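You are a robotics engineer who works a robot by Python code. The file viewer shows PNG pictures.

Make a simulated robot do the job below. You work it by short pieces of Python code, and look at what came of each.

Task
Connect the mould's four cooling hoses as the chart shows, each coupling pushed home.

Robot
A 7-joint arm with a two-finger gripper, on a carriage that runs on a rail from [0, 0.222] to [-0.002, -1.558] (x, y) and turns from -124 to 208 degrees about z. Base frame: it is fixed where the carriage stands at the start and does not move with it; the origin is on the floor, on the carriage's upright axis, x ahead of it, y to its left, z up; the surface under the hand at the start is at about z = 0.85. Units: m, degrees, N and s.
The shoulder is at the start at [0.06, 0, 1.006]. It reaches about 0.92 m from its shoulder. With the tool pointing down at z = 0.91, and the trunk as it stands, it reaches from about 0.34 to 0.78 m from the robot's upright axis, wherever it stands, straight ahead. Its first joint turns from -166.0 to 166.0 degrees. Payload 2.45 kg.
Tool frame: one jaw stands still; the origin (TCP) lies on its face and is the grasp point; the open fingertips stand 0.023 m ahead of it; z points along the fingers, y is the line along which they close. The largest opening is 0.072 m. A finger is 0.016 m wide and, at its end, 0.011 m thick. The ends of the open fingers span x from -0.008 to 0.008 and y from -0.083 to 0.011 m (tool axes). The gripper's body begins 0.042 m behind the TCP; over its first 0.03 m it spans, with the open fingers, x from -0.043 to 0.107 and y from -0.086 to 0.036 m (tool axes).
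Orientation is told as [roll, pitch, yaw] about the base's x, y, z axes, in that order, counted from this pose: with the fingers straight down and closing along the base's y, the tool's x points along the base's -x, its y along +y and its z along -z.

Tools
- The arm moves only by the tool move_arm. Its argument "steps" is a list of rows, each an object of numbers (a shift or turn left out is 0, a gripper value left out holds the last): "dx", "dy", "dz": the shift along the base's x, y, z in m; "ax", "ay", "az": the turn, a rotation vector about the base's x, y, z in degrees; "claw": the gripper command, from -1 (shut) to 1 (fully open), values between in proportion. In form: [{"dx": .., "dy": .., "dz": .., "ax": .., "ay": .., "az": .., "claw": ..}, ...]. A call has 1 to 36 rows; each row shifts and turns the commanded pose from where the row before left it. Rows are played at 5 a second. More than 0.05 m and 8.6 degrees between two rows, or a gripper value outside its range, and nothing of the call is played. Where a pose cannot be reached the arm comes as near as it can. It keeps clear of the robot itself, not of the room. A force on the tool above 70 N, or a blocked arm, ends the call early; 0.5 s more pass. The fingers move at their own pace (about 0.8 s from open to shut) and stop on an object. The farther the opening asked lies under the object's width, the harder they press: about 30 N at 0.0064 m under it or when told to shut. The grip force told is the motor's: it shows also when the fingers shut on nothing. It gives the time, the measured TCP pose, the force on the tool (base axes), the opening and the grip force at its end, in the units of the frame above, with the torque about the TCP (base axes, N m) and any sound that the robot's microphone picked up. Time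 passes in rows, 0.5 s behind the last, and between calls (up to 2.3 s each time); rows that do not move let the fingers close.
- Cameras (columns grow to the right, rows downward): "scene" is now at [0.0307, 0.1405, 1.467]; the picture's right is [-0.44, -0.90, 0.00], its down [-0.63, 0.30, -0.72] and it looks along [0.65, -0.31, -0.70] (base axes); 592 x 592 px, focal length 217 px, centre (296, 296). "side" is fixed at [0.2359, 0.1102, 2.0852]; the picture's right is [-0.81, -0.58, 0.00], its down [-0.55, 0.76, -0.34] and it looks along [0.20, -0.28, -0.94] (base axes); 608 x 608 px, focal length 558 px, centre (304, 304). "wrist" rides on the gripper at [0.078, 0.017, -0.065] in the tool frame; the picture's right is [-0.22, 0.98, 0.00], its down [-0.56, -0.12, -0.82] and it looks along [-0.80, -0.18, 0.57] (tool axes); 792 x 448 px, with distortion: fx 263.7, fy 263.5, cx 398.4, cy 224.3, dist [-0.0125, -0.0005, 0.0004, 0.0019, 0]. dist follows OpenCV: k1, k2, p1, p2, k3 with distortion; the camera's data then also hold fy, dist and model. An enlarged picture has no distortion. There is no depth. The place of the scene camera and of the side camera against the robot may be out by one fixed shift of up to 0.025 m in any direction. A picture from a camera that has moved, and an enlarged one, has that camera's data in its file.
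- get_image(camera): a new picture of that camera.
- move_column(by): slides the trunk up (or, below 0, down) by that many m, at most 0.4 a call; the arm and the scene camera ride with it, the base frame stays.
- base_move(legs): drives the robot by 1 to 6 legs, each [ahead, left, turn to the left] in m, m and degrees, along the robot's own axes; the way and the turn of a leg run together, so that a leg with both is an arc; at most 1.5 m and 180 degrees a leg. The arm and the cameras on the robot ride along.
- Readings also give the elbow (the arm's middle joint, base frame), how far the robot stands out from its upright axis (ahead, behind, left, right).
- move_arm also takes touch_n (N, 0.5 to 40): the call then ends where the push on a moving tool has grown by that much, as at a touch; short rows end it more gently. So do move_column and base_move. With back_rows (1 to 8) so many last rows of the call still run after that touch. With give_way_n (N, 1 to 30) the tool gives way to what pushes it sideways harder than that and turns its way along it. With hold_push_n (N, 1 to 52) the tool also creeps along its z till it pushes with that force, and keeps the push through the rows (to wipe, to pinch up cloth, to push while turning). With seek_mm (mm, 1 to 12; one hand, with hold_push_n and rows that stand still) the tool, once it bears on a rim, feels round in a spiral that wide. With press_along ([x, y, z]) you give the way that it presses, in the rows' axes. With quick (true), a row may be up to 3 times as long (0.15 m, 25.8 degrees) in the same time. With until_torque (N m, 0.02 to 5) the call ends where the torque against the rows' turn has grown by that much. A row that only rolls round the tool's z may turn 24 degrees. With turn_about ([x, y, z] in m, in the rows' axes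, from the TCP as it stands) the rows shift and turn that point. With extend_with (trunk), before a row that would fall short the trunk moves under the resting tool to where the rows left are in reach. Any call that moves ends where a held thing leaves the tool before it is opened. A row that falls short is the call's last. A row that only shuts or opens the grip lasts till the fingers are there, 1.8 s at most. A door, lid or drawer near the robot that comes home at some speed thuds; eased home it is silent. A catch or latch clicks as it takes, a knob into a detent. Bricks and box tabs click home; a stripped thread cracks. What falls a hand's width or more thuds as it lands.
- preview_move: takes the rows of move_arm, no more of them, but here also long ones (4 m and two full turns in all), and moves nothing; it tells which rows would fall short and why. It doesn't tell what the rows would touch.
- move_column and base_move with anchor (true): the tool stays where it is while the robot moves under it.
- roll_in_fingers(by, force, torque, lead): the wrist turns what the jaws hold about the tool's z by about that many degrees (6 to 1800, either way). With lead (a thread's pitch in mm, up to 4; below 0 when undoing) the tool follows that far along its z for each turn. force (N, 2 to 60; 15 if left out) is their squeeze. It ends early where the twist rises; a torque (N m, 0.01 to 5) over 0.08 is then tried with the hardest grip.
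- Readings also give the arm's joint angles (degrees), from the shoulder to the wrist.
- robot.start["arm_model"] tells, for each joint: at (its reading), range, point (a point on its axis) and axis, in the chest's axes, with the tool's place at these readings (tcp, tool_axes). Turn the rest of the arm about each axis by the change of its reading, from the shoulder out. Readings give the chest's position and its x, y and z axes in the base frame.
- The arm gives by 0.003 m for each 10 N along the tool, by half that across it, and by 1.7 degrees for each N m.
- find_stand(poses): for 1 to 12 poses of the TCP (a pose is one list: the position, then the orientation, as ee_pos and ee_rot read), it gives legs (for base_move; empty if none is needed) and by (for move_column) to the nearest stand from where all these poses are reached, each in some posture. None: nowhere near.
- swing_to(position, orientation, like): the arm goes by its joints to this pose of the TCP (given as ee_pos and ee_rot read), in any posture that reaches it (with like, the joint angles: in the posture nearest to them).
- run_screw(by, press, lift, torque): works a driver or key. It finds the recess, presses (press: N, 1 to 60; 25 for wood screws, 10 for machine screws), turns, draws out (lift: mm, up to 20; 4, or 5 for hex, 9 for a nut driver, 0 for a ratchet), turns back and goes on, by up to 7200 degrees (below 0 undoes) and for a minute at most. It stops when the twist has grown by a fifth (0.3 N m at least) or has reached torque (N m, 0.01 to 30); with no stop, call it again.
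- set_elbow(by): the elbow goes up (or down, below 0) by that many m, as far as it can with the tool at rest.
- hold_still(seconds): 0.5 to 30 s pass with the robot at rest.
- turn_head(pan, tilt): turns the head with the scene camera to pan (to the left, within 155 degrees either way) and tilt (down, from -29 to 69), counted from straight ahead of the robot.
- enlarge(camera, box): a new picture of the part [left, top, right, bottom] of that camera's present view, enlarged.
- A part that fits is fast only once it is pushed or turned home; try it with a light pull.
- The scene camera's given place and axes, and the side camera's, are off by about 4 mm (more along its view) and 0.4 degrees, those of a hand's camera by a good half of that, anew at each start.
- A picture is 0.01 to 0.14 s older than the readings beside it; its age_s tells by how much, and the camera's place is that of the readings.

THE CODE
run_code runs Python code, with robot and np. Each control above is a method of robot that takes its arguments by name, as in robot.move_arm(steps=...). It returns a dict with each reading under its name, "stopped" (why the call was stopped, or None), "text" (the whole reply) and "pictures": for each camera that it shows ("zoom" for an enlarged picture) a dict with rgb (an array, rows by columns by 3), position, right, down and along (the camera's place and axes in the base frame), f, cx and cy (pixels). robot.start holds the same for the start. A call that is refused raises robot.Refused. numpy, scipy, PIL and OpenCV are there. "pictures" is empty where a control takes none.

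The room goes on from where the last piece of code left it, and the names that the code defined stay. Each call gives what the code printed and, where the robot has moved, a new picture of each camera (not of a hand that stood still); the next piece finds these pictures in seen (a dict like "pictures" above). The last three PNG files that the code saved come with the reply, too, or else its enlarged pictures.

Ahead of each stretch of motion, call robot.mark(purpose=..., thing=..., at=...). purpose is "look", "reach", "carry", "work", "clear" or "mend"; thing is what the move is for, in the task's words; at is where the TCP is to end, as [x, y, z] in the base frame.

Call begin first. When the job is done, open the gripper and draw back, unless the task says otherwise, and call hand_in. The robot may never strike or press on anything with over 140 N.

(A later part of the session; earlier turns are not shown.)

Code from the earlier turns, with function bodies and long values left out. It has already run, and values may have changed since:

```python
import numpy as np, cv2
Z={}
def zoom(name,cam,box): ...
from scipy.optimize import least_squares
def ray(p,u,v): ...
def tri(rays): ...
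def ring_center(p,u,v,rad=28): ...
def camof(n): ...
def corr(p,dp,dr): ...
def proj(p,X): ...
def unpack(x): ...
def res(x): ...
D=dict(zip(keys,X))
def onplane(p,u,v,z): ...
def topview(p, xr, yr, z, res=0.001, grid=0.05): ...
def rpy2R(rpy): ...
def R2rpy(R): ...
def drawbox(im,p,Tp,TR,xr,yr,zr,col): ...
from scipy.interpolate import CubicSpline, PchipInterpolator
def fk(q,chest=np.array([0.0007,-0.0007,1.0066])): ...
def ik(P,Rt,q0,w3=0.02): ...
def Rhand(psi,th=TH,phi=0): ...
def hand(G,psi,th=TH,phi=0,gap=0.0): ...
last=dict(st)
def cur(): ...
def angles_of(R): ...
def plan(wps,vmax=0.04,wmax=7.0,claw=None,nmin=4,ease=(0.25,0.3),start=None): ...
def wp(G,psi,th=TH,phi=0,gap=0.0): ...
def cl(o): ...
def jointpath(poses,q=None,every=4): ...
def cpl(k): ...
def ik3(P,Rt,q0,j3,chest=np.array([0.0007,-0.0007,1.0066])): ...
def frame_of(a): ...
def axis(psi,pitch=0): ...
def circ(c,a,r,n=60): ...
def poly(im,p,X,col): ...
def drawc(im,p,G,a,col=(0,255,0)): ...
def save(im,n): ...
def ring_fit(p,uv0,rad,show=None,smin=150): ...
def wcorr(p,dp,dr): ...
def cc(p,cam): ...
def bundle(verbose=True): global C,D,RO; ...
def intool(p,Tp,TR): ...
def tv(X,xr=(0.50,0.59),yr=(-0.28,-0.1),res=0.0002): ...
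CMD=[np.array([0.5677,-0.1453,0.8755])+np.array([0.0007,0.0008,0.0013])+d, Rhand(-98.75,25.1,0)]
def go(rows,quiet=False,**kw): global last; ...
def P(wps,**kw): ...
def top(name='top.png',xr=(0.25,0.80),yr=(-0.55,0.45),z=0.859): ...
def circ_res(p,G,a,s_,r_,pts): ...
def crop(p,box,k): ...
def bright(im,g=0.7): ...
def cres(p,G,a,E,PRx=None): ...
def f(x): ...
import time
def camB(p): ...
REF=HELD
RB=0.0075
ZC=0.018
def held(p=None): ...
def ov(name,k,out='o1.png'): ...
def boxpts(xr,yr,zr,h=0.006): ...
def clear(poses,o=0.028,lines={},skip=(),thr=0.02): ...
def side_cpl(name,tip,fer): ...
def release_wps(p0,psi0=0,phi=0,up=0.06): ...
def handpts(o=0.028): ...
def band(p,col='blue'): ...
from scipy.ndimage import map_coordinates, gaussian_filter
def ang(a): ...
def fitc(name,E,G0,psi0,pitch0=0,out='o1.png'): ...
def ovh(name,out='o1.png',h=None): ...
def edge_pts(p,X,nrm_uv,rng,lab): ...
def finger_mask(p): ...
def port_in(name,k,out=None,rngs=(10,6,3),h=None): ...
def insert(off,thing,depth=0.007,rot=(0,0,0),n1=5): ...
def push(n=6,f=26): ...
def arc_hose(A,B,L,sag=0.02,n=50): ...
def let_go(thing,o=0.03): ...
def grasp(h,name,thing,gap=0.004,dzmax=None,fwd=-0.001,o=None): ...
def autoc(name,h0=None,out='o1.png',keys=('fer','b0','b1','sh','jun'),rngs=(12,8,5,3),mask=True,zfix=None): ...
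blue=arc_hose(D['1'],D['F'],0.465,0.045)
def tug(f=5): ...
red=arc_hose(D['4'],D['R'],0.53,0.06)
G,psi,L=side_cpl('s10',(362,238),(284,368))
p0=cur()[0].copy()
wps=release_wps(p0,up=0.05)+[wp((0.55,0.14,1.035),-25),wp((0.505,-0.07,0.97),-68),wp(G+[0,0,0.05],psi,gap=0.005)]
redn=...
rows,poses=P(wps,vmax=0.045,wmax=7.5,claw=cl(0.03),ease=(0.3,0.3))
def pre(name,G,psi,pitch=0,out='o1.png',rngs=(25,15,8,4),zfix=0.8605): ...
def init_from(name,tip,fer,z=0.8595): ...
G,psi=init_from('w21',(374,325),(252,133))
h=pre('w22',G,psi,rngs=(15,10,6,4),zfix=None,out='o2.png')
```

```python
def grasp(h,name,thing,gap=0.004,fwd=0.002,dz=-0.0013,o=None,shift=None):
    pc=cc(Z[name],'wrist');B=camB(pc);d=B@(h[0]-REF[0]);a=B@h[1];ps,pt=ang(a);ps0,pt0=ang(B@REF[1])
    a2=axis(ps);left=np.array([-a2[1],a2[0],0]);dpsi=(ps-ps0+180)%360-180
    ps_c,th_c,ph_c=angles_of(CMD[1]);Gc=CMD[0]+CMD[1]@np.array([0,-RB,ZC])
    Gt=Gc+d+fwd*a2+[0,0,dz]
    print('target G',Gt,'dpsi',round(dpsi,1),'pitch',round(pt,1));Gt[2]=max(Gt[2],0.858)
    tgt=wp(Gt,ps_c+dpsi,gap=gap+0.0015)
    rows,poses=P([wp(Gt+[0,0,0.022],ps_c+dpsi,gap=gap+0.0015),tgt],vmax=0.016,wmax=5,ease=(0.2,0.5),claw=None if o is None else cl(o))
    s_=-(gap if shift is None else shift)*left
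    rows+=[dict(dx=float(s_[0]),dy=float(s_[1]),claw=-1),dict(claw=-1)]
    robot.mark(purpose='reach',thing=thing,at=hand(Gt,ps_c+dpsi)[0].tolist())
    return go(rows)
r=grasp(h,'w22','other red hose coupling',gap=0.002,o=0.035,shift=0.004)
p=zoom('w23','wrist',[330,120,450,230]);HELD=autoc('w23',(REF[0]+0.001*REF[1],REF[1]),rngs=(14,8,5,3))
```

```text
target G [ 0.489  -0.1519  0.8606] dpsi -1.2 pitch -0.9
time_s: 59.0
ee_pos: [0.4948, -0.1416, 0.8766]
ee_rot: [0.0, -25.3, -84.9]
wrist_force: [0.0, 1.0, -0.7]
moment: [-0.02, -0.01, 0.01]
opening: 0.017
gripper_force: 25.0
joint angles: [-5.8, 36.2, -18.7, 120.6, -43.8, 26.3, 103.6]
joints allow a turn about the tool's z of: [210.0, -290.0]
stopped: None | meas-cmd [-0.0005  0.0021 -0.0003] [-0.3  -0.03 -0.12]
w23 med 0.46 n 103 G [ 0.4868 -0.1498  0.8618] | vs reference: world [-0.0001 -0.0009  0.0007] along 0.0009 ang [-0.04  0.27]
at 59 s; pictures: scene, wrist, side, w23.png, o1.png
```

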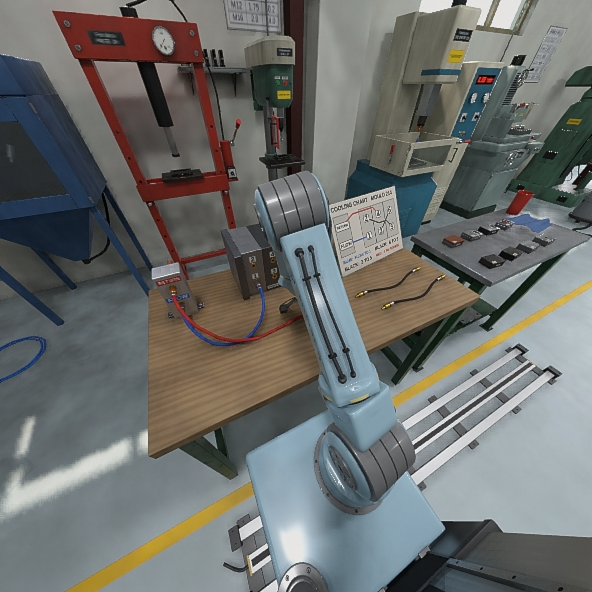

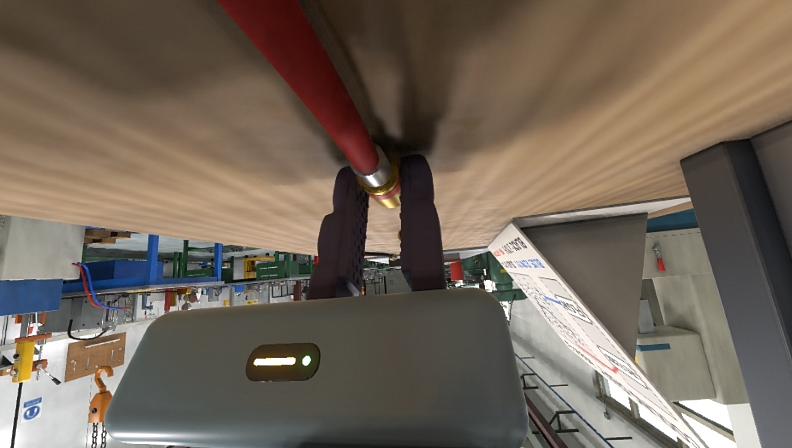

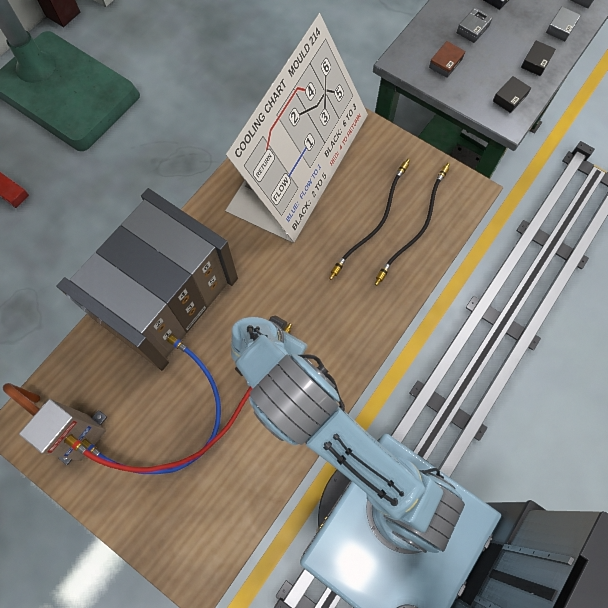

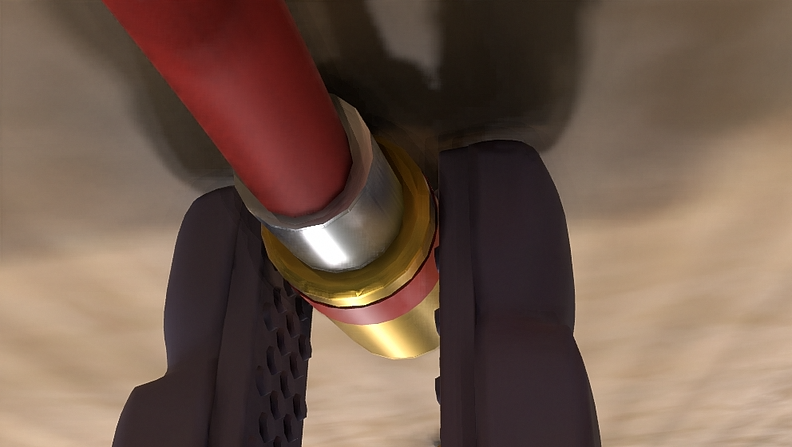

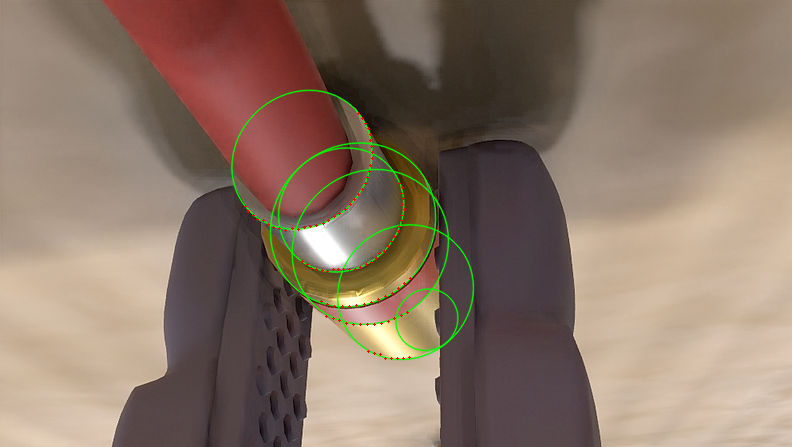

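```python
tgt=wp((0.622,-0.0652,0.9898),-0.2)
rows,poses=P([wp((0.492,-0.146,0.89),-78),wp((0.53,-0.108,0.965),-38),wp((0.585,-0.072,0.988),-7),tgt],vmax=0.032,wmax=6.5,ease=(0.2,0.35))
print(len(rows));jointpath(poses);clear(poses,0.017,{'blue':(blue,0.005)})
robot.mark(purpose='carry',thing='red hose coupling to port 4',at=hand((0.653,-0.0657,0.991),0)[0].tolist())
r=go(rows)
p=zoom('w24','wrist',[330,120,450,230]);HELD=autoc('w24',HELD,rngs=(8,5,3))
p=zoom('w25','wrist',[260,60,560,260])
pc=cc(p,'wrist');im=bright(p['rgb'])
for k in '123456': poly(im,pc,circ(D[k],[1,0,0],RO),(255,0,255))
save(im,'o2.png')
```

```text
17
0 [ 0.496 -0.142  0.884] [ -5.  35. -18. 121. -45.  27. 102.] 0.0
4 [ 0.508 -0.12   0.947] [ -1.  25. -10. 122. -49.  28.  84.] 0.0
8 [ 0.531 -0.095  0.983] [ 10.  20.   4. 120. -45.  25.  57.] 0.0
12 [ 0.567 -0.068  1.003] [ 24.  22.  22. 115. -35.  25.  24.] 0.0
16 [ 0.614 -0.058  1.006] [ 27.  28.  28. 105. -33.  30.   8.] 0.0
{('ffix', 'table'): (0.0086, 0), ('fmov', 'table'): (0.0086, 0)}
time_s: 62.9
ee_pos: [0.6146, -0.0569, 1.0059]
ee_rot: [0.0, -24.9, -0.5]
wrist_force: [0.9, 0.5, -1.7]
moment: [0.02, 0.02, 0.0]
opening: 0.0164
gripper_force: 30.0
joint angles: [28.4, 28.6, 29.2, 105.4, -34.1, 30.3, 8.9]
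joints allow a turn about the tool's z of: [260.0, -200.0]
stopped: None | meas-cmd [ 0.0002  0.0008 -0.0002] [ 0.   0.1 -0.3]
w24 med 0.41 n 101 G [ 0.6216 -0.067   0.9909] | vs reference: world [0.0014 0.0001 0.0005] along 0.0014 ang [-0.12  0.46]
at 63 s; pictures: scene, wrist, side, o1.png, w25.png, o2.png
```

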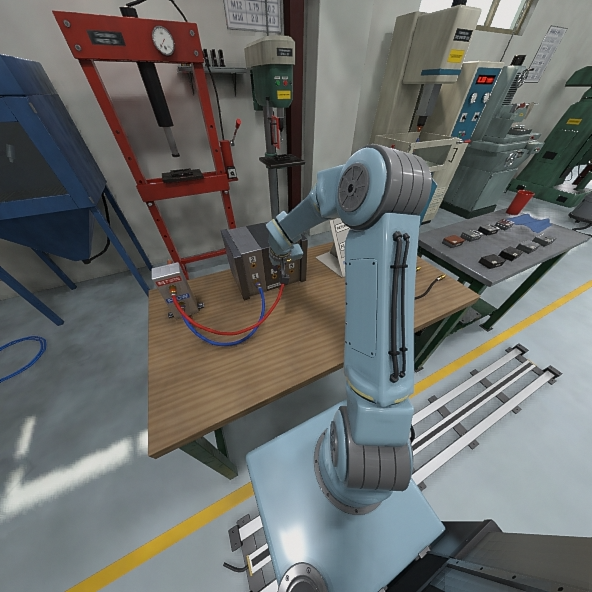

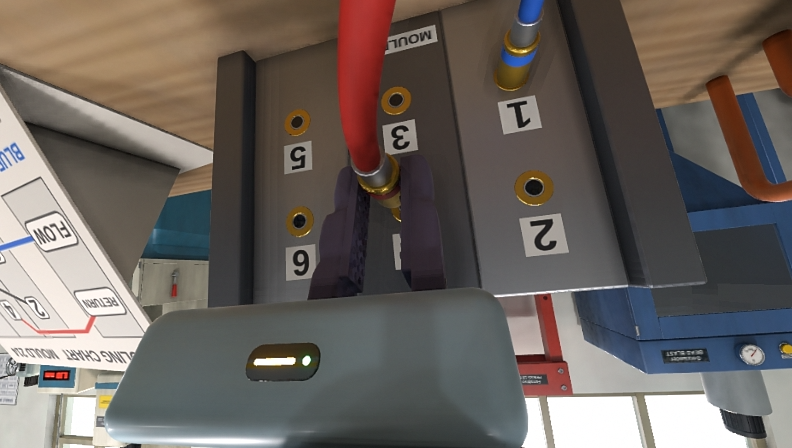

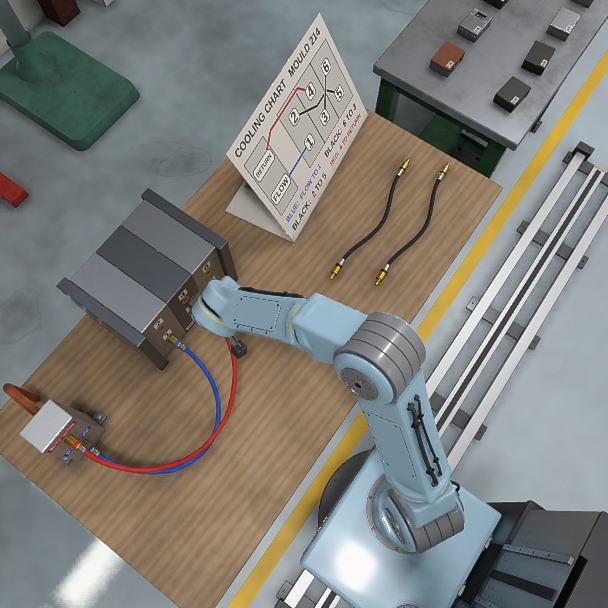

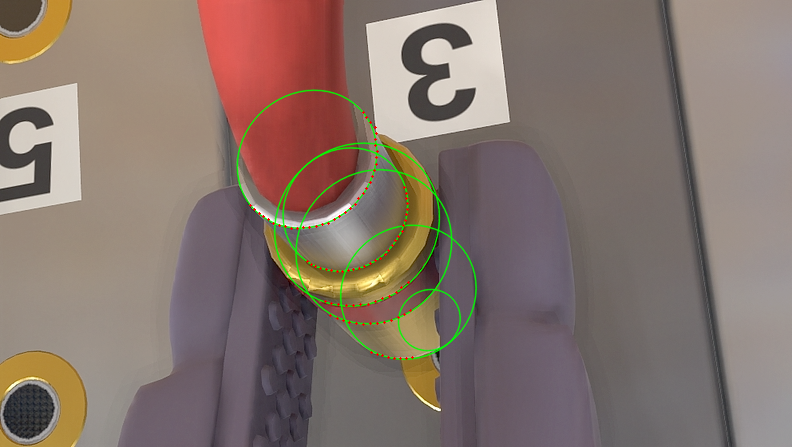

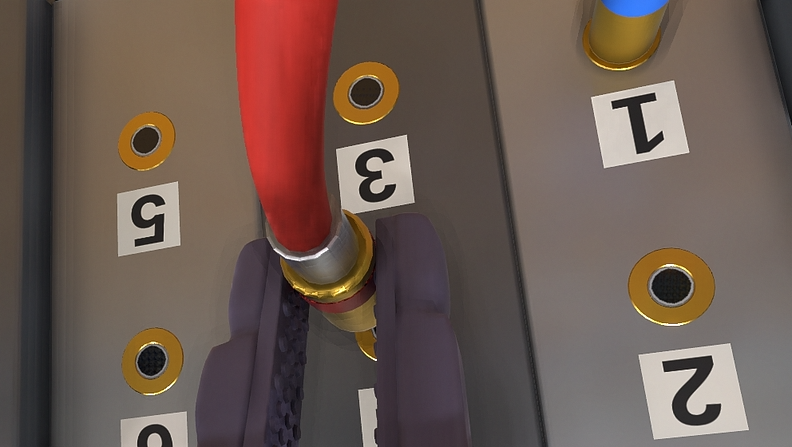

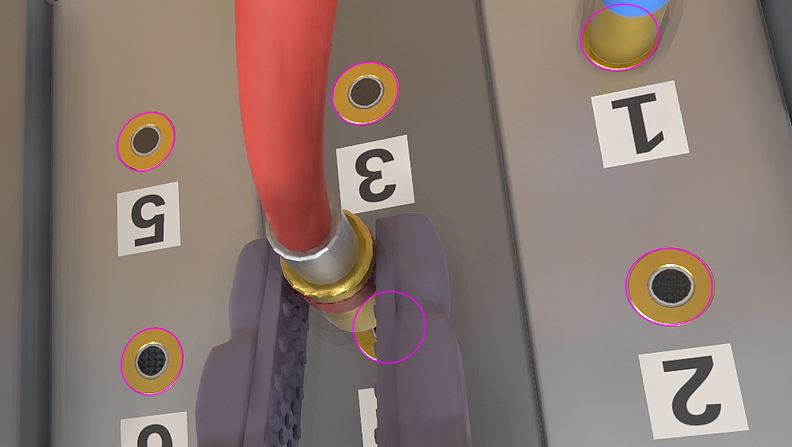

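```python
def aim(name,ports,k,out='o2.png',rngs=(14,7,3),h=None,block=None):
    p0=cc(Z[name],'wrist');h=h or HELD;x=np.zeros(6);B0=camB(p0)
    lab=cv2.cvtColor(bright(p0['rgb']),cv2.COLOR_RGB2LAB).astype(float);lab=gaussian_filter(lab,(0.8,0.8,0))*[0.15,1,1]
    fm=finger_mask(p0);Gh,ah=p0['position']+B0@h[0],B0@h[1]
    uv=proj(p0,np.r_[circ(Gh+0.017*ah,ah,0.0095),circ(Gh-0.025*ah,ah,0.009)]);cv2.fillConvexPoly(fm,cv2.convexHull(uv.astype(np.int32)),1)
    for rng in rngs:
        pc=corr(p0,x[:3],x[3:]);E={}
        for kk in ports:
            X=circ(D[kk],[1,0,0],RO,48)[:-1];uv=proj(pc,X);tg=np.roll(uv,-1,0)-np.roll(uv,1,0);tg/=np.linalg.norm(tg,axis=1)[:,None];nu=np.c_[tg[:,1],-tg[:,0]]
            ui=uv.round().astype(int);vis=(ui[:,0]>3)&(ui[:,1]>3)&(ui[:,0]<fm.shape[1]-3)&(ui[:,1]<fm.shape[0]-3);ui=np.clip(ui,0,[fm.shape[1]-1,fm.shape[0]-1]);vis&=fm[ui[:,1],ui[:,0]]==0
            if vis.sum()<3: continue
            pts,g=edge_pts(pc,X[vis],nu[vis],rng,lab)
            if (g>1.5).sum(): E[kk]=pts[g>1.5]
        def ff(y):
            q=corr(p0,y[:3],y[3:]);r=np.concatenate([circ_res(q,D[kk],np.array([1.,0,0]),0,RO,v) for kk,v in E.items()])
            return np.r_[np.sign(r)*np.sqrt(np.log1p(r*r))*0.5,y[:3]/0.002,y[3:]/0.003]
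        s=least_squares(ff,x,x_scale=0.001);x=s.x
    pc=corr(p0,x[:3],x[3:]);B=camB(pc);Gh,ah=pc['position']+B@h[0],B@h[1]
    im=bright(pc['rgb']);drawc(im,pc,Gh,ah)
    for kk in '123456FR': poly(im,pc,circ(D[kk],[1,0,0],RO),(255,0,255))
    for v in E.values():
        for q in v: cv2.circle(im,tuple(q.round().astype(int)),1,(255,0,0),-1)
    save(im,out);off=D[k]-(Gh+0.033*ah)
    print('cam corr',x[:3],np.degrees(x[3:]).round(2),{kk:len(v) for kk,v in E.items()},'med',np.median(np.abs(s.fun)).round(2),'\nport-tip',off,'heading,pitch',np.round(ang(ah),2));return off,ang(ah)
off,an=aim('w25','23456','4')
```

```text
cam corr [ 0.0004 -0.0005  0.0001] [-0.02  0.05  0.01] {'2': 47, '3': 47, '4': 3, '5': 47, '6': 47} med 0.02 
port-tip [0.0158 0.002  0.0002] heading,pitch [-0.35  0.29]
at 63 s; pictures: o2.png
```

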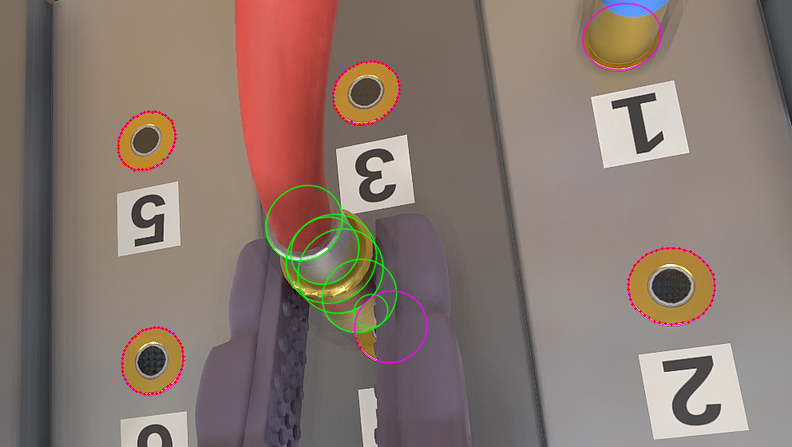

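```python
dep,r=insert(off,'push red coupling home in port 4',depth=0.009,n1=3)
if dep>0.0045:
    r=push()
    if 'snap' in r['text']: r=tug()
p=zoom('w26','wrist',[330,120,450,230])
```

```text
time_s: 64.7
ee_pos: [0.6378, -0.056, 1.0061]
ee_rot: [0.1, -24.8, -0.5]
wrist_force: [-3.1, -0.4, -0.6]
moment: [-0.01, 0.06, -0.07]
opening: 0.0164
gripper_force: 29.9
joint angles: [26.9, 31.4, 29.3, 100.3, -36.3, 33.7, 9.1]
joints allow a turn about the tool's z of: [260.0, -200.0]
stopped: None | meas-cmd [-0.0014 -0.0003 -0.0002] [ 0.09  0.2  -0.26]
depth now 0.007428824806145817
time_s: 66.3
ee_pos: [0.6454, -0.0556, 1.0066]
ee_rot: [0.2, -24.4, -0.7]
wrist_force: [-13.9, -0.5, 0.1]
mean force: [-13.21, -0.34, 0.92]
moment: [-0.01, 0.2, -0.17]
opening: 0.0164
gripper_force: 29.9
joint angles: [26.2, 32.7, 29.1, 97.8, -36.6, 35.6, 8.2]
joints allow a turn about the tool's z of: [260.0, -200.0]
heard: snap
stopped: None | meas-cmd [0. 0. 0.] [0. 0. 0.]
advance [0.0076 0.0004 0.0005]
time_s: 67.2
ee_pos: [0.6455, -0.0555, 1.0048]
ee_rot: [-0.1, -25.3, -0.3]
wrist_force: [7.9, -0.8, -1.4]
moment: [0.02, -0.13, 0.01]
opening: 0.0164
gripper_force: 30.4
joint angles: [26.5, 32.2, 29.1, 98.9, -36.4, 33.7, 8.7]
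joints allow a turn about the tool's z of: [260.0, -200.0]
stopped: None | meas-cmd [ 0.0074  0.0001 -0.0018] [-0.28 -0.9   0.27]
moved [ 0.0001  0.0001 -0.0018]
at 67 s; pictures: scene, wrist, side, w26.png
```

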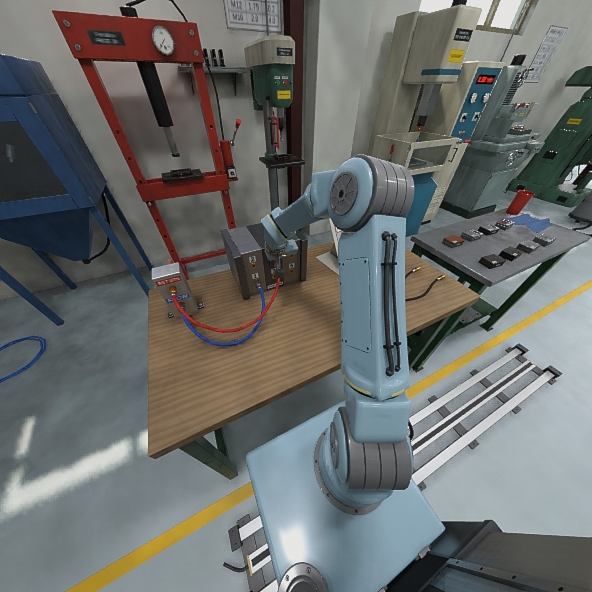

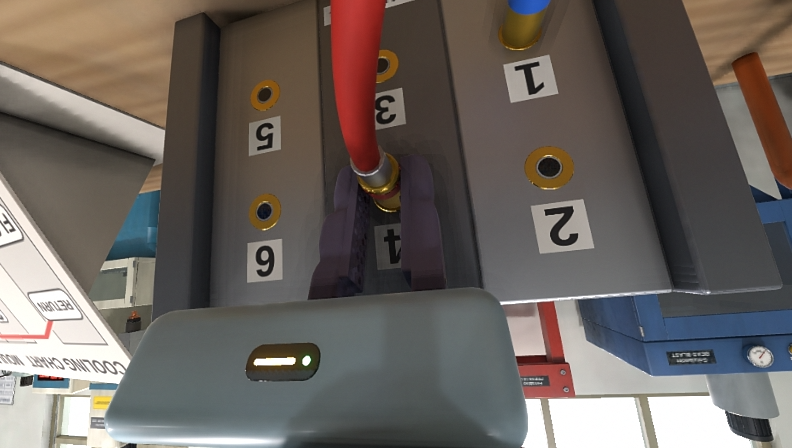

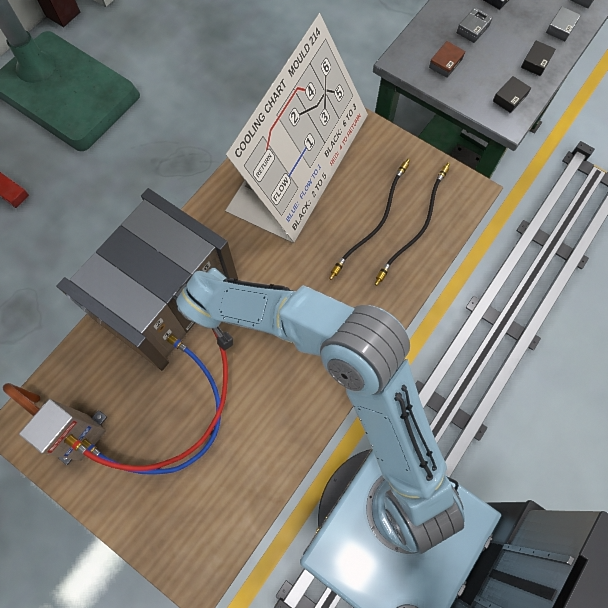

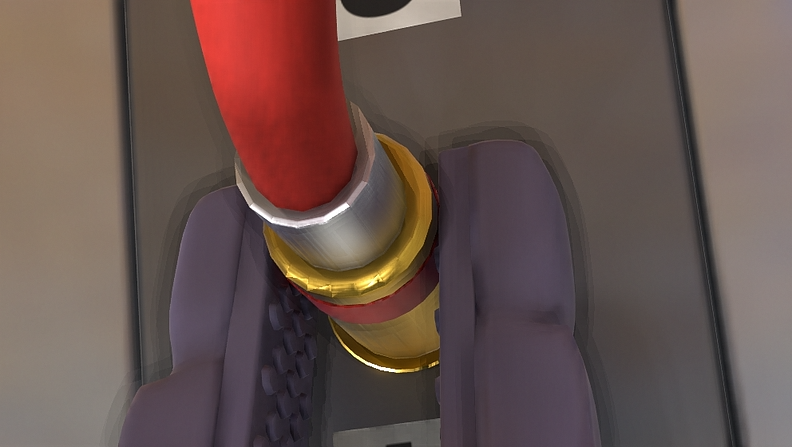

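```python
GA,psA=cpl('bA1');GB,psB=cpl('bB1');GA[2]=GB[2]=0.859;print(GA,psA,GB,psB)
def ikc(P_,Rt,q0,cy): return ik(P_-np.array([0,cy,0]),Rt,q0)
def sim(seq,q,cy,start,show=True):
    out=[]
    for name,wps_ in seq:
        rows_,poses_=plan_abs(wps_,start);Q=[]
        for p_,R_ in poses_:
            q,e=ikc(p_,R_,q,cy);Q.append(np.r_[q,e])
        Q=np.array(Q);start=wps_[-1]
        if show: print(f'{name:10s}',Q[-1,:7].round(0),'min|j6|',np.abs(Q[:,5]).min().round(0),'j7',Q[:,6].min().round(0),Q[:,6].max().round(0),'j4',Q[:,3].min().round(0),Q[:,3].max().round(0),'j5',Q[:,4].min().round(0),Q[:,4].max().round(0),'j3',Q[:,2].min().round(0),Q[:,2].max().round(0),'e',Q[:,7].max().round(4))
    return q
def plan_abs(wps_,start):
    K=np.array([np.r_[w[0],w[1],w[2],w[3]] for w in [start]+list(wps_)]);d=np.diff(K,axis=0)
    s=np.r_[0,np.cumsum(np.maximum(np.linalg.norm(d[:,:3],axis=1)/0.03,np.linalg.norm(d[:,3:],axis=1)/6)+1e-6)]
    Q=PchipInterpolator(s,K)(np.linspace(0,s[-1],int(s[-1])+2))
    return None,[(k[:3],Rhand(*k[3:])) for k in Q[1:]]
for cy in(-0.30,-0.36):
    print('carriage',cy)
    q=np.array(last['joint angles']);s0=(cur()[0],0,25,0)
    w1=wp((GA[0],GA[1]-cy,1.0),psA)
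    q=sim([('retreat',[wp((0.62,-0.06,1.04),0),w1])],q,0,s0)
    s1=wp((GA[0],GA[1],1.0),psA)
    seq=[('A pick',[wp(GA,psA)]),('A to 3',[wp((0.52,-0.25,0.98),45),wp((0.58,-0.1,0.93),5,25,45),wp((0.653,-0.066,0.916),0,25,55)]),
     ('B pick',[wp((0.6,-0.11,0.95),0,25,50),wp((0.45,-0.33,0.97),70),wp(GB,psB)]),('B to 5',[wp((0.48,-0.3,1.0),45),wp((0.653,-0.141,0.916),0)]),
     ('B2 pick',[wp((0.6,-0.15,0.98),0),wp((0.45,-0.2,0.99),110),wp((0.36,-0.2,0.859),200)]),('B to 2',[wp((0.42,-0.08,1.0),130),wp((0.53,0.01,1.02),50),wp((0.653,0.009,0.991),0)]),
     ('A2 pick',[wp((0.6,0.0,1.05),0),wp((0.45,-0.08,1.02),-90),wp((0.35,-0.1,0.859),-175)]),('A to 6',[wp((0.43,-0.19,0.93),-120),wp((0.55,-0.18,0.98),-40),wp((0.653,-0.141,0.991),0)])]
    sim(seq,q,cy,s1)
```

```text
[ 0.4814 -0.3585  0.859 ] 93.65867830636901 [ 0.3871 -0.408   0.859 ] 93.92544287464352
carriage -0.3
retreat    [  56.   28.   50.  112.  -13.   64. -123.] min|j6| 33.0 j7 -123.0 5.0 j4 100.0 118.0 j5 -34.0 -7.0 j3 31.0 61.0 e 0.0
A pick     [  47.   41.   37.  119.  -10.   40. -119.] min|j6| 40.0 j7 -122.0 -119.0 j4 114.0 119.0 j5 -12.0 -10.0 j3 37.0 47.0 e 0.0
A to 3     [ 29.  64.  65. 103.  79.  -4. -70.] min|j6| 4.0 j7 -114.0 -50.0 j4 103.0 123.0 j5 -5.0 82.0 j3 19.0 67.0 e 0.0
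B pick     [  48.   33.   22.  131.    7.   38. -148.] min|j6| 2.0 j7 -148.0 -61.0 j4 109.0 131.0 j5 7.0 80.0 j3 22.0 67.0 e 0.0
B to 5     [-33.  40. -22.  98.  10.  25.  -2.] min|j6| 21.0 j7 -144.0 -2.0 j4 98.0 132.0 j5 10.0 25.0 j3 -22.0 23.0 e 0.0
B2 pick    [   2.   35.   25.  127.  -33.   56. -178.] min|j6| 21.0 j7 -178.0 1.0 j4 101.0 127.0 j5 -33.0 19.0 j3 -26.0 30.0 e 0.0
B to 2     [-52.  45. -36.  77.   6.  49.   5.] min|j6| 37.0 j7 -177.0 5.0 j4 77.0 125.0 j5 -29.0 19.0 j3 -36.0 25.0 e 0.0
A2 pick    [-56.  40. -36. 122.  18.  66. 150.] min|j6| 49.0 j7 6.0 150.0 j4 80.0 122.0 j5 -24.0 18.0 j3 -50.0 -36.0 e 0.0
A to 6     [-11.  33.  11.  93. -36.  38.  28.] min|j6| 38.0 j7 28.0 147.0 j4 93.0 121.0 j5 -42.0 12.0 j3 -36.0 11.0 e 0.0
carriage -0.36
retreat    [  51.   27.   52.  115.  -10.   59. -115.] min|j6| 33.0 j7 -115.0 5.0 j4 100.0 119.0 j5 -34.0 -7.0 j3 31.0 62.0 e 0.0
A pick     [  41.   41.   39.  122.   -8.   35. -111.] min|j6| 35.0 j7 -114.0 -111.0 j4 117.0 122.0 j5 -10.0 -8.0 j3 39.0 49.0 e 0.0
A to 3     [ 22.  65.  65. 100.  61.  -9. -47.] min|j6| 5.0 j7 -106.0 -40.0 j4 100.0 124.0 j5 -3.0 65.0 j3 14.0 65.0 e 0.0
B pick     [  44.   32.   27.  136.   13.   31. -141.] min|j6| 2.0 j7 -141.0 -43.0 j4 106.0 136.0 j5 13.0 62.0 j3 26.0 66.0 e 0.0
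B to 5     [-39.  43. -23.  92.   5.  28.   7.] min|j6| 22.0 j7 -138.0 7.0 j4 92.0 136.0 j5 5.0 27.0 j3 -23.0 27.0 e 0.0
B2 pick    [  -3.   37.   29.  123.  -32.   59. -171.] min|j6| 22.0 j7 -171.0 10.0 j4 96.0 123.0 j5 -32.0 14.0 j3 -27.0 36.0 e 0.0
B to 2     [-54.  50. -36.  67.   3.  56.  10.] min|j6| 40.0 j7 -170.0 10.0 j4 67.0 121.0 j5 -28.0 17.0 j3 -36.0 29.0 e 0.0
A2 pick    [-62.  43. -37. 116.  19.  72. 154.] min|j6| 55.0 j7 11.0 154.0 j4 70.0 116.0 j5 -23.0 19.0 j3 -47.0 -36.0 e 0.0
A to 6     [-18.  35.   9.  88. -37.  43.  32.] min|j6| 42.0 j7 32.0 151.0 j4 88.0 115.0 j5 -42.0 14.0 j3 -36.0 9.0 e 0.0
at 67 s; pictures: none, as the robot has not moved
```

```python
G,psi=GA.copy(),psA
p0=cur()[0].copy()
wps=release_wps(p0,up=0.045)+[wp((0.545,-0.19,1.02),35),wp((0.49,-0.325,0.955),80),wp(G+[0,0,0.045],psi,gap=0.005)]
rows,poses=plan(wps,vmax=0.045,wmax=7.5,claw=cl(0.03),ease=(0.3,0.3),start=(p0,Rhand(-0.3)))
print(len(rows));jointpath(poses);clear(poses,0.03,{'red':(red,0.005)})
let_go('red coupling in port 4')
CMD[1]=Rhand(-0.4,25,0)
rows,poses=P(wps,vmax=0.045,wmax=7.5,claw=cl(0.03),ease=(0.3,0.3))
robot.mark(purpose='reach',thing='first black hose coupling',at=hand(G,psi)[0].tolist())
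r=go(rows)
p=zoom('w27','wrist',[290,10,450,170]);h=pre('w27',G,psi,zfix=None)
```

```text
18
0 [ 0.643 -0.054  1.01 ] [ 26.  31.  29.  99. -36.  34.   8.] 0.0
4 [ 0.576 -0.105  1.043] [ 48.  25.  43. 107. -23.  36. -23.] 0.0
8 [ 0.523 -0.214  1.032] [ 72.  35.  57. 103. -23.  53. -74.] 0.0
12 [ 0.489 -0.307  0.989] [  72.   44.   48.   90.  -29.   75. -121.] 0.0
16 [ 0.47  -0.364  0.925] [  69.   54.   41.   80.  -38.   86. -148.] 0.0
17 [ 0.469 -0.367  0.92 ] [  69.   54.   40.   80.  -38.   86. -150.] 0.0
{('ffix', 'mould'): (0.0106, 0), ('ffix', 'red'): (0.0071, 0), ('fmov', 'mould'): (0.0107, 0), ('fmov', 'red'): (0.013, 0)}
time_s: 67.9
ee_pos: [0.6462, -0.0543, 1.0055]
ee_rot: [-0.1, -25.4, -0.2]
wrist_force: [-0.1, 0.4, 0.3]
moment: [-0.03, 0.04, 0.02]
opening: 0.0303
gripper_force: 0.0
joint angles: [26.3, 32.3, 29.0, 98.8, -36.5, 33.6, 8.8]
joints allow a turn about the tool's z of: [260.0, -200.0]
stopped: None | meas-cmd [0.0007 0.0012 0.0007] [-0.  -0.1  0.1]
time_s: 72.0
ee_pos: [0.4703, -0.3663, 0.92]
ee_rot: [-0.2, -25.2, 93.9]
wrist_force: [-0.3, 0.3, -0.5]
moment: [0.01, 0.0, -0.01]
opening: 0.0303
gripper_force: 0.0
joint angles: [76.2, 61.4, 58.0, 79.7, -55.6, 91.5, -140.8]
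joints allow a turn about the tool's z of: [360.0, -30.0]
stopped: None | meas-cmd [ 0.0009  0.0006 -0.0003] [ 0.21 -0.17  0.16]
w27 med 0.48 n 161 G [ 0.4811 -0.3587  0.8622] | vs reference: world [ 0.0034  0.001  -0.0434] along 0.0007 ang [-0.55 -0.97]
at 72 s; pictures: scene, wrist, side, w27.png, o1.png
```

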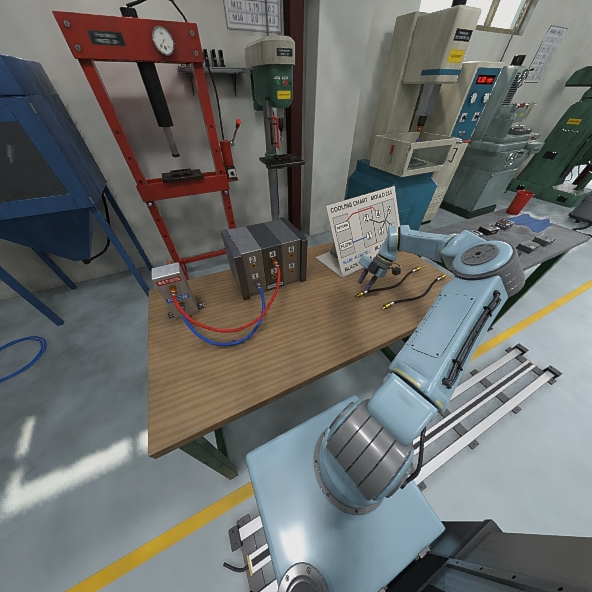

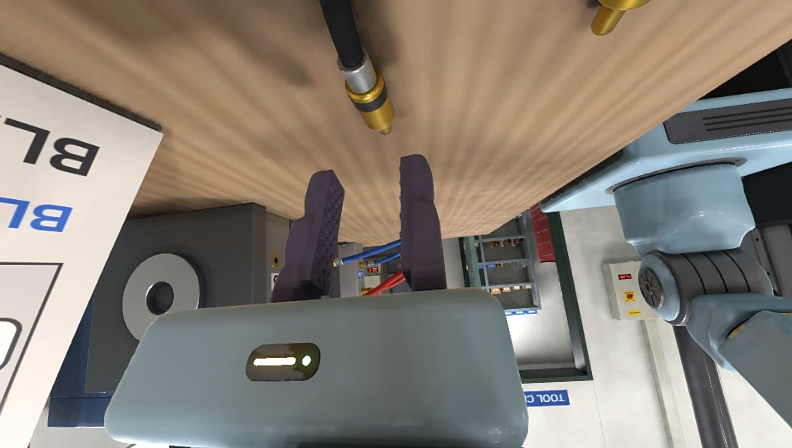

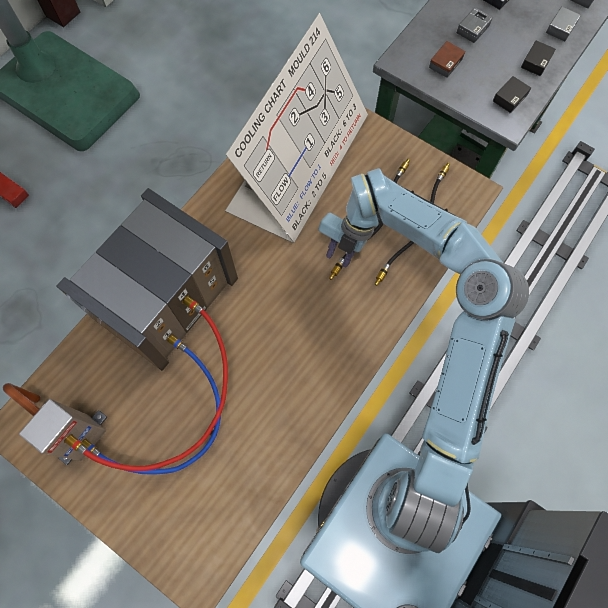

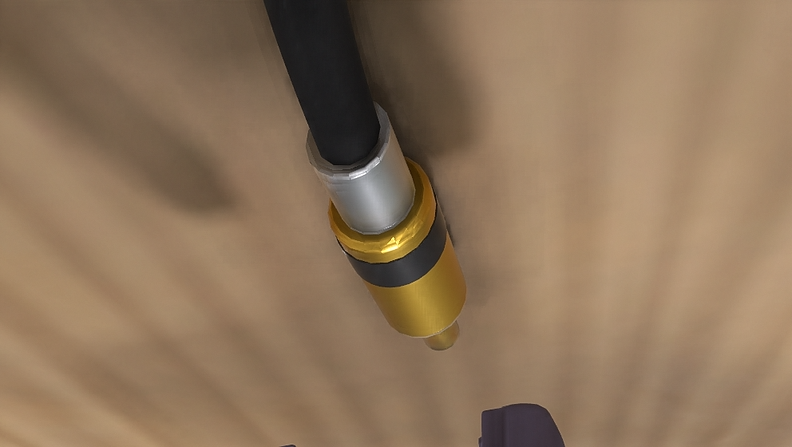

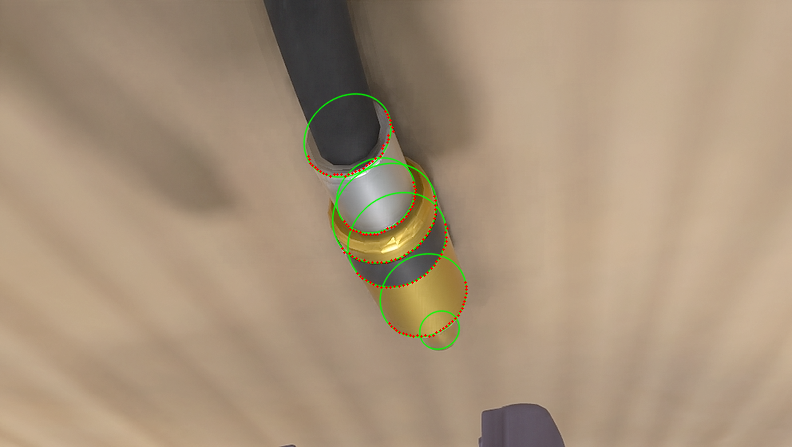

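```python
ps=zoom('s11','side',[140,280,260,400]);pcn=zoom('c11','scene',[215,255,305,345])
r=grasp(h,'w27','first black hose coupling',gap=0.003,fwd=0.0015)
p=zoom('w28','wrist',[330,120,450,230]);HELD=autoc('w28',(REF[0]+0.001*REF[1],REF[1]),rngs=(14,8,5,3))
def centerline(p,m):
    m=cv2.morphologyEx(m.astype(np.uint8),cv2.MORPH_OPEN,np.ones((3,3),np.uint8));n,lab,stt,_=cv2.connectedComponentsWithStats(m);m=(lab==1+stt[1:,4].argmax()).astype(np.uint8)
    dt=cv2.distanceTransform(m,cv2.DIST_L2,5);mx=cv2.dilate(dt,np.ones((3,3)));ys,xs=np.nonzero((dt>=mx-0.3)&(dt>0.7*np.percentile(dt[m>0],95)));return np.c_[xs,ys].astype(float)
def redmask(p):
    hsv=cv2.cvtColor(p['rgb'],cv2.COLOR_RGB2HSV);return ((hsv[...,0]<6)|(hsv[...,0]>174))&(hsv[...,1]>130)&(hsv[...,2]>70)
def hose3d(ns,nc,maskf,zr=(0.85,1.02)):
    a=cc(Z[ns],'side');b=cc(Z[nc],'scene');A=centerline(a,maskf(a));Bc=centerline(b,maskf(b));out=[]
    for q in A[::max(1,len(A)//25)]:
        X=np.array([onplane(a,*q,z) for z in np.arange(*zr,0.001)]);uv=proj(b,X);d=np.linalg.norm(uv[:,None]-Bc[None],axis=2).min(1)
        if d.min()<3: out.append(X[d.argmin()])
    return np.array(out)
redm=hose3d('s11','c11',redmask);print(redm);print(red[8:26:2])
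```

```text
target G [ 0.4797 -0.3563  0.8593] dpsi -0.6 pitch -0.9
time_s: 73.3
ee_pos: [0.4726, -0.3644, 0.8742]
ee_rot: [-0.1, -25.3, 93.3]
wrist_force: [-1.2, 0.2, 0.0]
moment: [-0.03, -0.02, 0.0]
opening: 0.0165
gripper_force: 29.7
joint angles: [75.8, 65.4, 57.1, 80.8, -56.6, 86.6, -137.7]
joints allow a turn about the tool's z of: [360.0, -40.0]
stopped: None | meas-cmd [ 0.0015  0.     -0.0014] [ 0.3  -0.07  0.15]
w28 med 0.45 n 101 G [ 0.4806 -0.3578  0.8617] | vs reference: world [-0.      0.0001  0.0001] along 0.0001 ang [0.03 0.05]
[[ 0.6454 -0.0746  0.933 ]
 [ 0.6166 -0.0635  0.988 ]
 [ 0.6035 -0.0593  0.997 ]
 [ 0.5991 -0.0584  0.985 ]
 [ 0.585  -0.0524  0.993 ]
 [ 0.5734 -0.0465  0.983 ]
 [ 0.5604 -0.0384  0.977 ]
 [ 0.5479 -0.0288  0.967 ]
 [ 0.5406 -0.0226  0.963 ]
 [ 0.5369 -0.0183  0.959 ]
 [ 0.5328 -0.0147  0.957 ]
 [ 0.5302 -0.0109  0.954 ]
 [ 0.5273 -0.0074  0.952 ]
 [ 0.5242 -0.0039  0.951 ]
 [ 0.5208 -0.      0.95  ]
 [ 0.5185  0.0031  0.949 ]
 [ 0.5164  0.0061  0.947 ]
 [ 0.5142  0.0113  0.942 ]
 [ 0.5119  0.0144  0.941 ]
 [ 0.5093  0.0181  0.939 ]
 [ 0.5068  0.0213  0.939 ]
 [ 0.5048  0.026   0.935 ]
 [ 0.5021  0.0305  0.933 ]
 [ 0.4999  0.0353  0.93  ]
 [ 0.4972  0.0415  0.926 ]
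 [ 0.4938  0.0473  0.925 ]]
[[ 0.6277 -0.0657  0.9913]
 [ 0.6041 -0.064   0.9875]
 [ 0.5825 -0.0591  0.9814]
 [ 0.5629 -0.0514  0.9744]
 [ 0.5453 -0.0411  0.967 ]
 [ 0.5298 -0.0284  0.9599]
 [ 0.5163 -0.0137  0.9531]
 [ 0.5048  0.0028  0.9471]
 [ 0.4953  0.0207  0.9418]]
at 73 s; pictures: scene, wrist, side, c11.png, w28.png, o1.png
```

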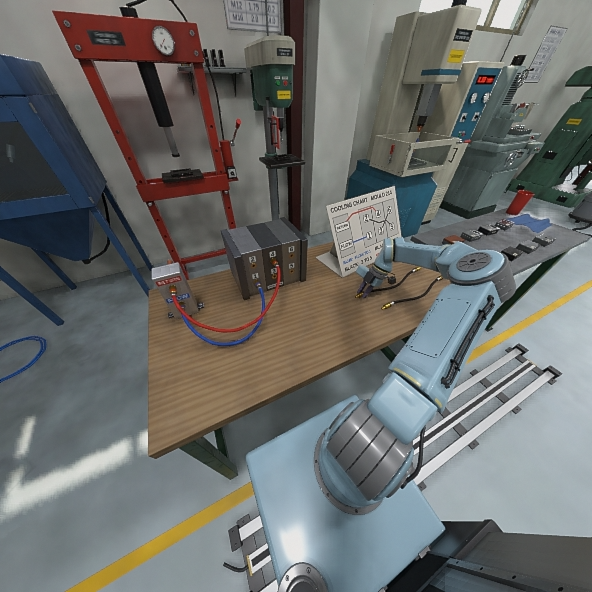

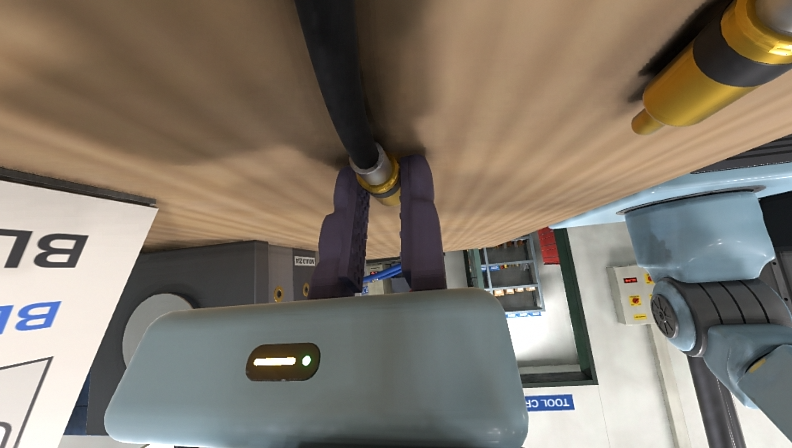

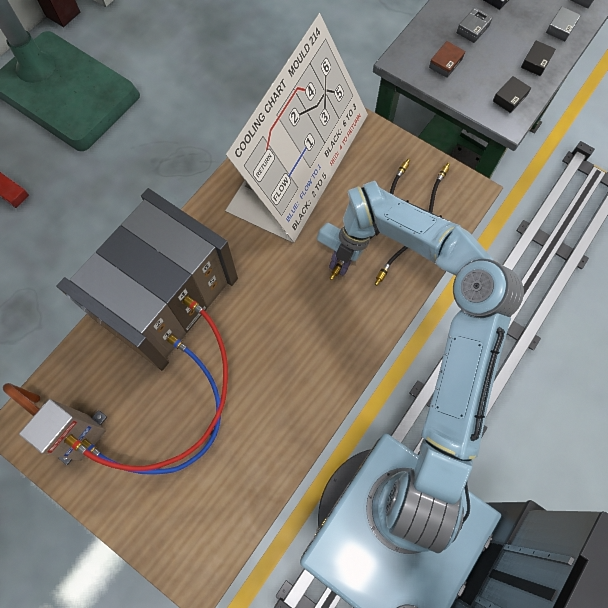

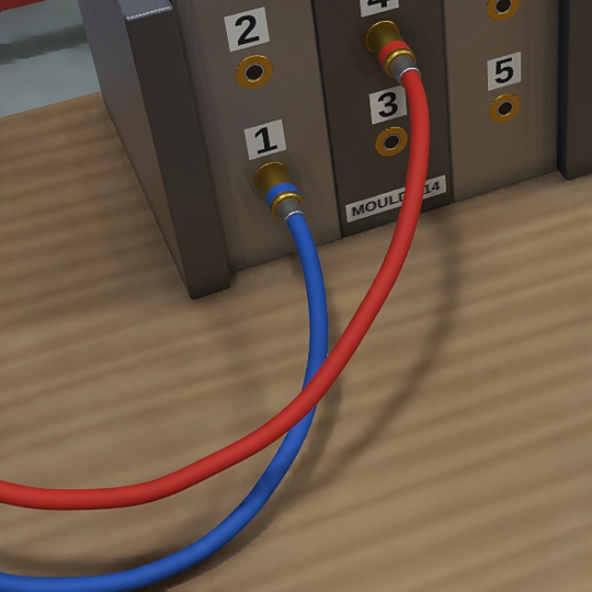

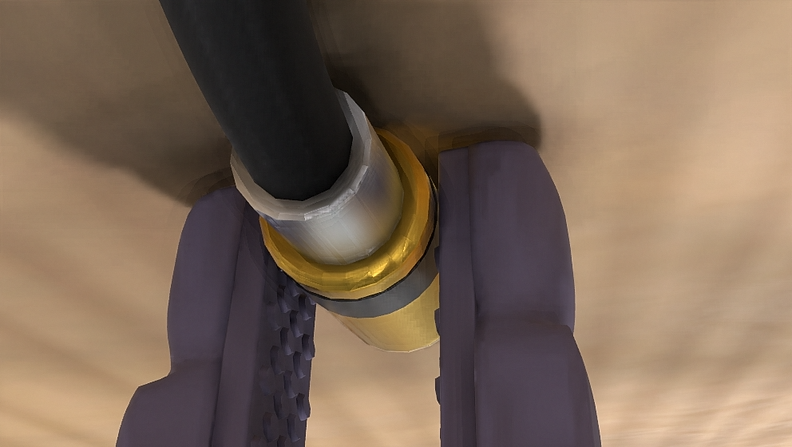

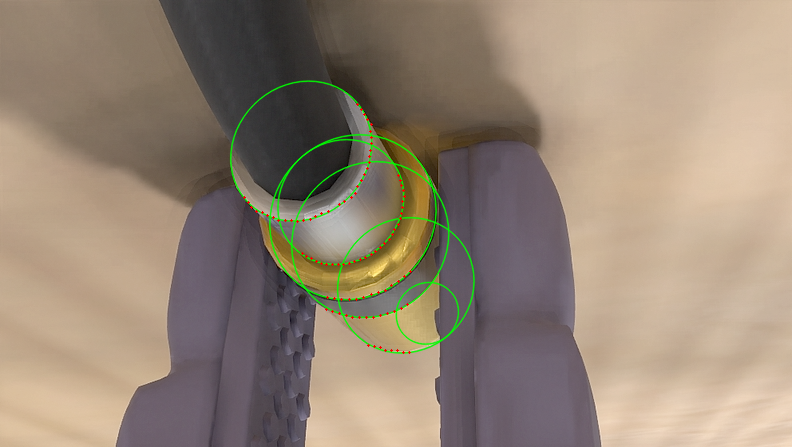

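```python
def rod_sim(X0,path,EI=1.0e-3,lam=0.1,mc=0.04,mu=0.6,dt=2.5e-4,T_extra=0.6,both=None,nseg=14,Lh=0.28):
    """X0: nodes: held G, ferrule end, hose nodes..., free ferrule end, free G, free tip. path: list of (G, axis) at 0.2 s"""
    X=np.array(X0,float);n=len(X);l=np.r_[0.025,np.full(nseg,Lh/nseg),0.025,0.033][:n-1]
    m=np.full(n,lam*Lh/nseg);r=np.full(n,0.005)
    if both is None: m[-3:]=[0.2*mc,0.65*mc,0.15*mc];r[-3:]=[0.0065,0.009,0.006]
    kb=np.full(n-2,EI/(Lh/nseg));kb[0]*=2
    if both is None: kb[-1]*=8;kb[-2]*=2
    V=np.zeros_like(X);ks=0.25*m.min()/dt**2*0.5
    Gs=np.array([g for g,a in path]);As=np.array([a for g,a in path]);ts=np.arange(len(path))*0.2;out=[]
    N=int((ts[-1]+T_extra)/dt);tt=np.arange(N)*dt
    Gi=np.stack([np.interp(tt,ts,Gs[:,c]) for c in range(3)],1);Ai=np.stack([np.interp(tt,ts,As[:,c]) for c in range(3)],1)
    for i in range(N):
        X[0]=Gi[i];X[1]=Gi[i]-0.025*Ai[i]
        if both is not None: X[-1]=both[0];X[-2]=both[1]
        e=X[1:]-X[:-1];L=np.sqrt((e*e).sum(1));t=e/L[:,None];F=np.zeros_like(X)
        dv=V[1:]-V[:-1];fs=(ks*(L-l)+0.1*m.min()/dt*(dv*t).sum(1))[:,None]*t;F[:-1]+=fs;F[1:]-=fs
        c=(t[:-1]*t[1:]).sum(1)[:,None];ga=kb[:,None]*(t[1:]-c*t[:-1])/L[:-1,None];gb=kb[:,None]*(t[:-1]-c*t[1:])/L[1:,None]
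        F[:-2]-=ga;F[1:-1]+=ga-gb;F[2:]+=gb
        V+=dt*(F/m[:,None]+[0,0,-9.81]-4*V)
        pen=(0.851+r)-(X[:,2]+dt*V[:,2]);on=(pen>0)&(X[:,0]>0.275)&(X[:,2]>0.845)
        if on.any():
            dvn=np.minimum(pen[on]/dt,np.maximum(-V[on,2],0)+0.01);V[on,2]+=dvn;vt=np.linalg.norm(V[on,:2],axis=1)+1e-12
            V[on,:2]*=np.maximum(0,1-mu*dvn/vt)[:,None]
        V[:2]=0
        if both is not None: V[-2:]=0
        X+=dt*V
        if i%int(0.2/dt)==0: out.append(X.copy())
    out.append(X.copy());return np.array(out)
# stiffness from the red loop's sag
def resamp(Pts,n):
    s=np.r_[0,np.cumsum(np.linalg.norm(np.diff(Pts,axis=0),axis=1))];u=np.linspace(0,s[-1],n+1);return np.stack([np.interp(u,s,Pts[:,c]) for c in range(3)],1)
t0=time.time()
for EI in(0.5e-3,1e-3,2e-3):
    H=resamp(red[8:-8],26);X0=np.r_[[H[0]+[0.025,0,0]],H,[H[-1]+[0.025,0,0]]]
    o=rod_sim(X0,[(X0[0],np.array([1.,0,0]))]*8,EI=EI,both=(X0[-1].copy(),X0[-2].copy()),nseg=26,Lh=0.53)
    print(EI,o[-1][[5,7,9,14]].round(3).tolist(),time.time()-t0)
```

```text
0.0005 [[0.571, -0.044, 0.943], [0.559, -0.022, 0.911], [0.554, 0.007, 0.884], [0.553, 0.104, 0.856]] 0.5271227359771729
0.001 [[0.565, -0.042, 0.951], [0.55, -0.018, 0.921], [0.54, 0.01, 0.894], [0.534, 0.104, 0.858]] 0.8894767761230469
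0.002 [[0.557, -0.044, 0.963], [0.533, -0.02, 0.94], [0.516, 0.01, 0.918], [0.499, 0.105, 0.89]] 1.3014695644378662
at 73 s; pictures: none, as the robot has not moved
```

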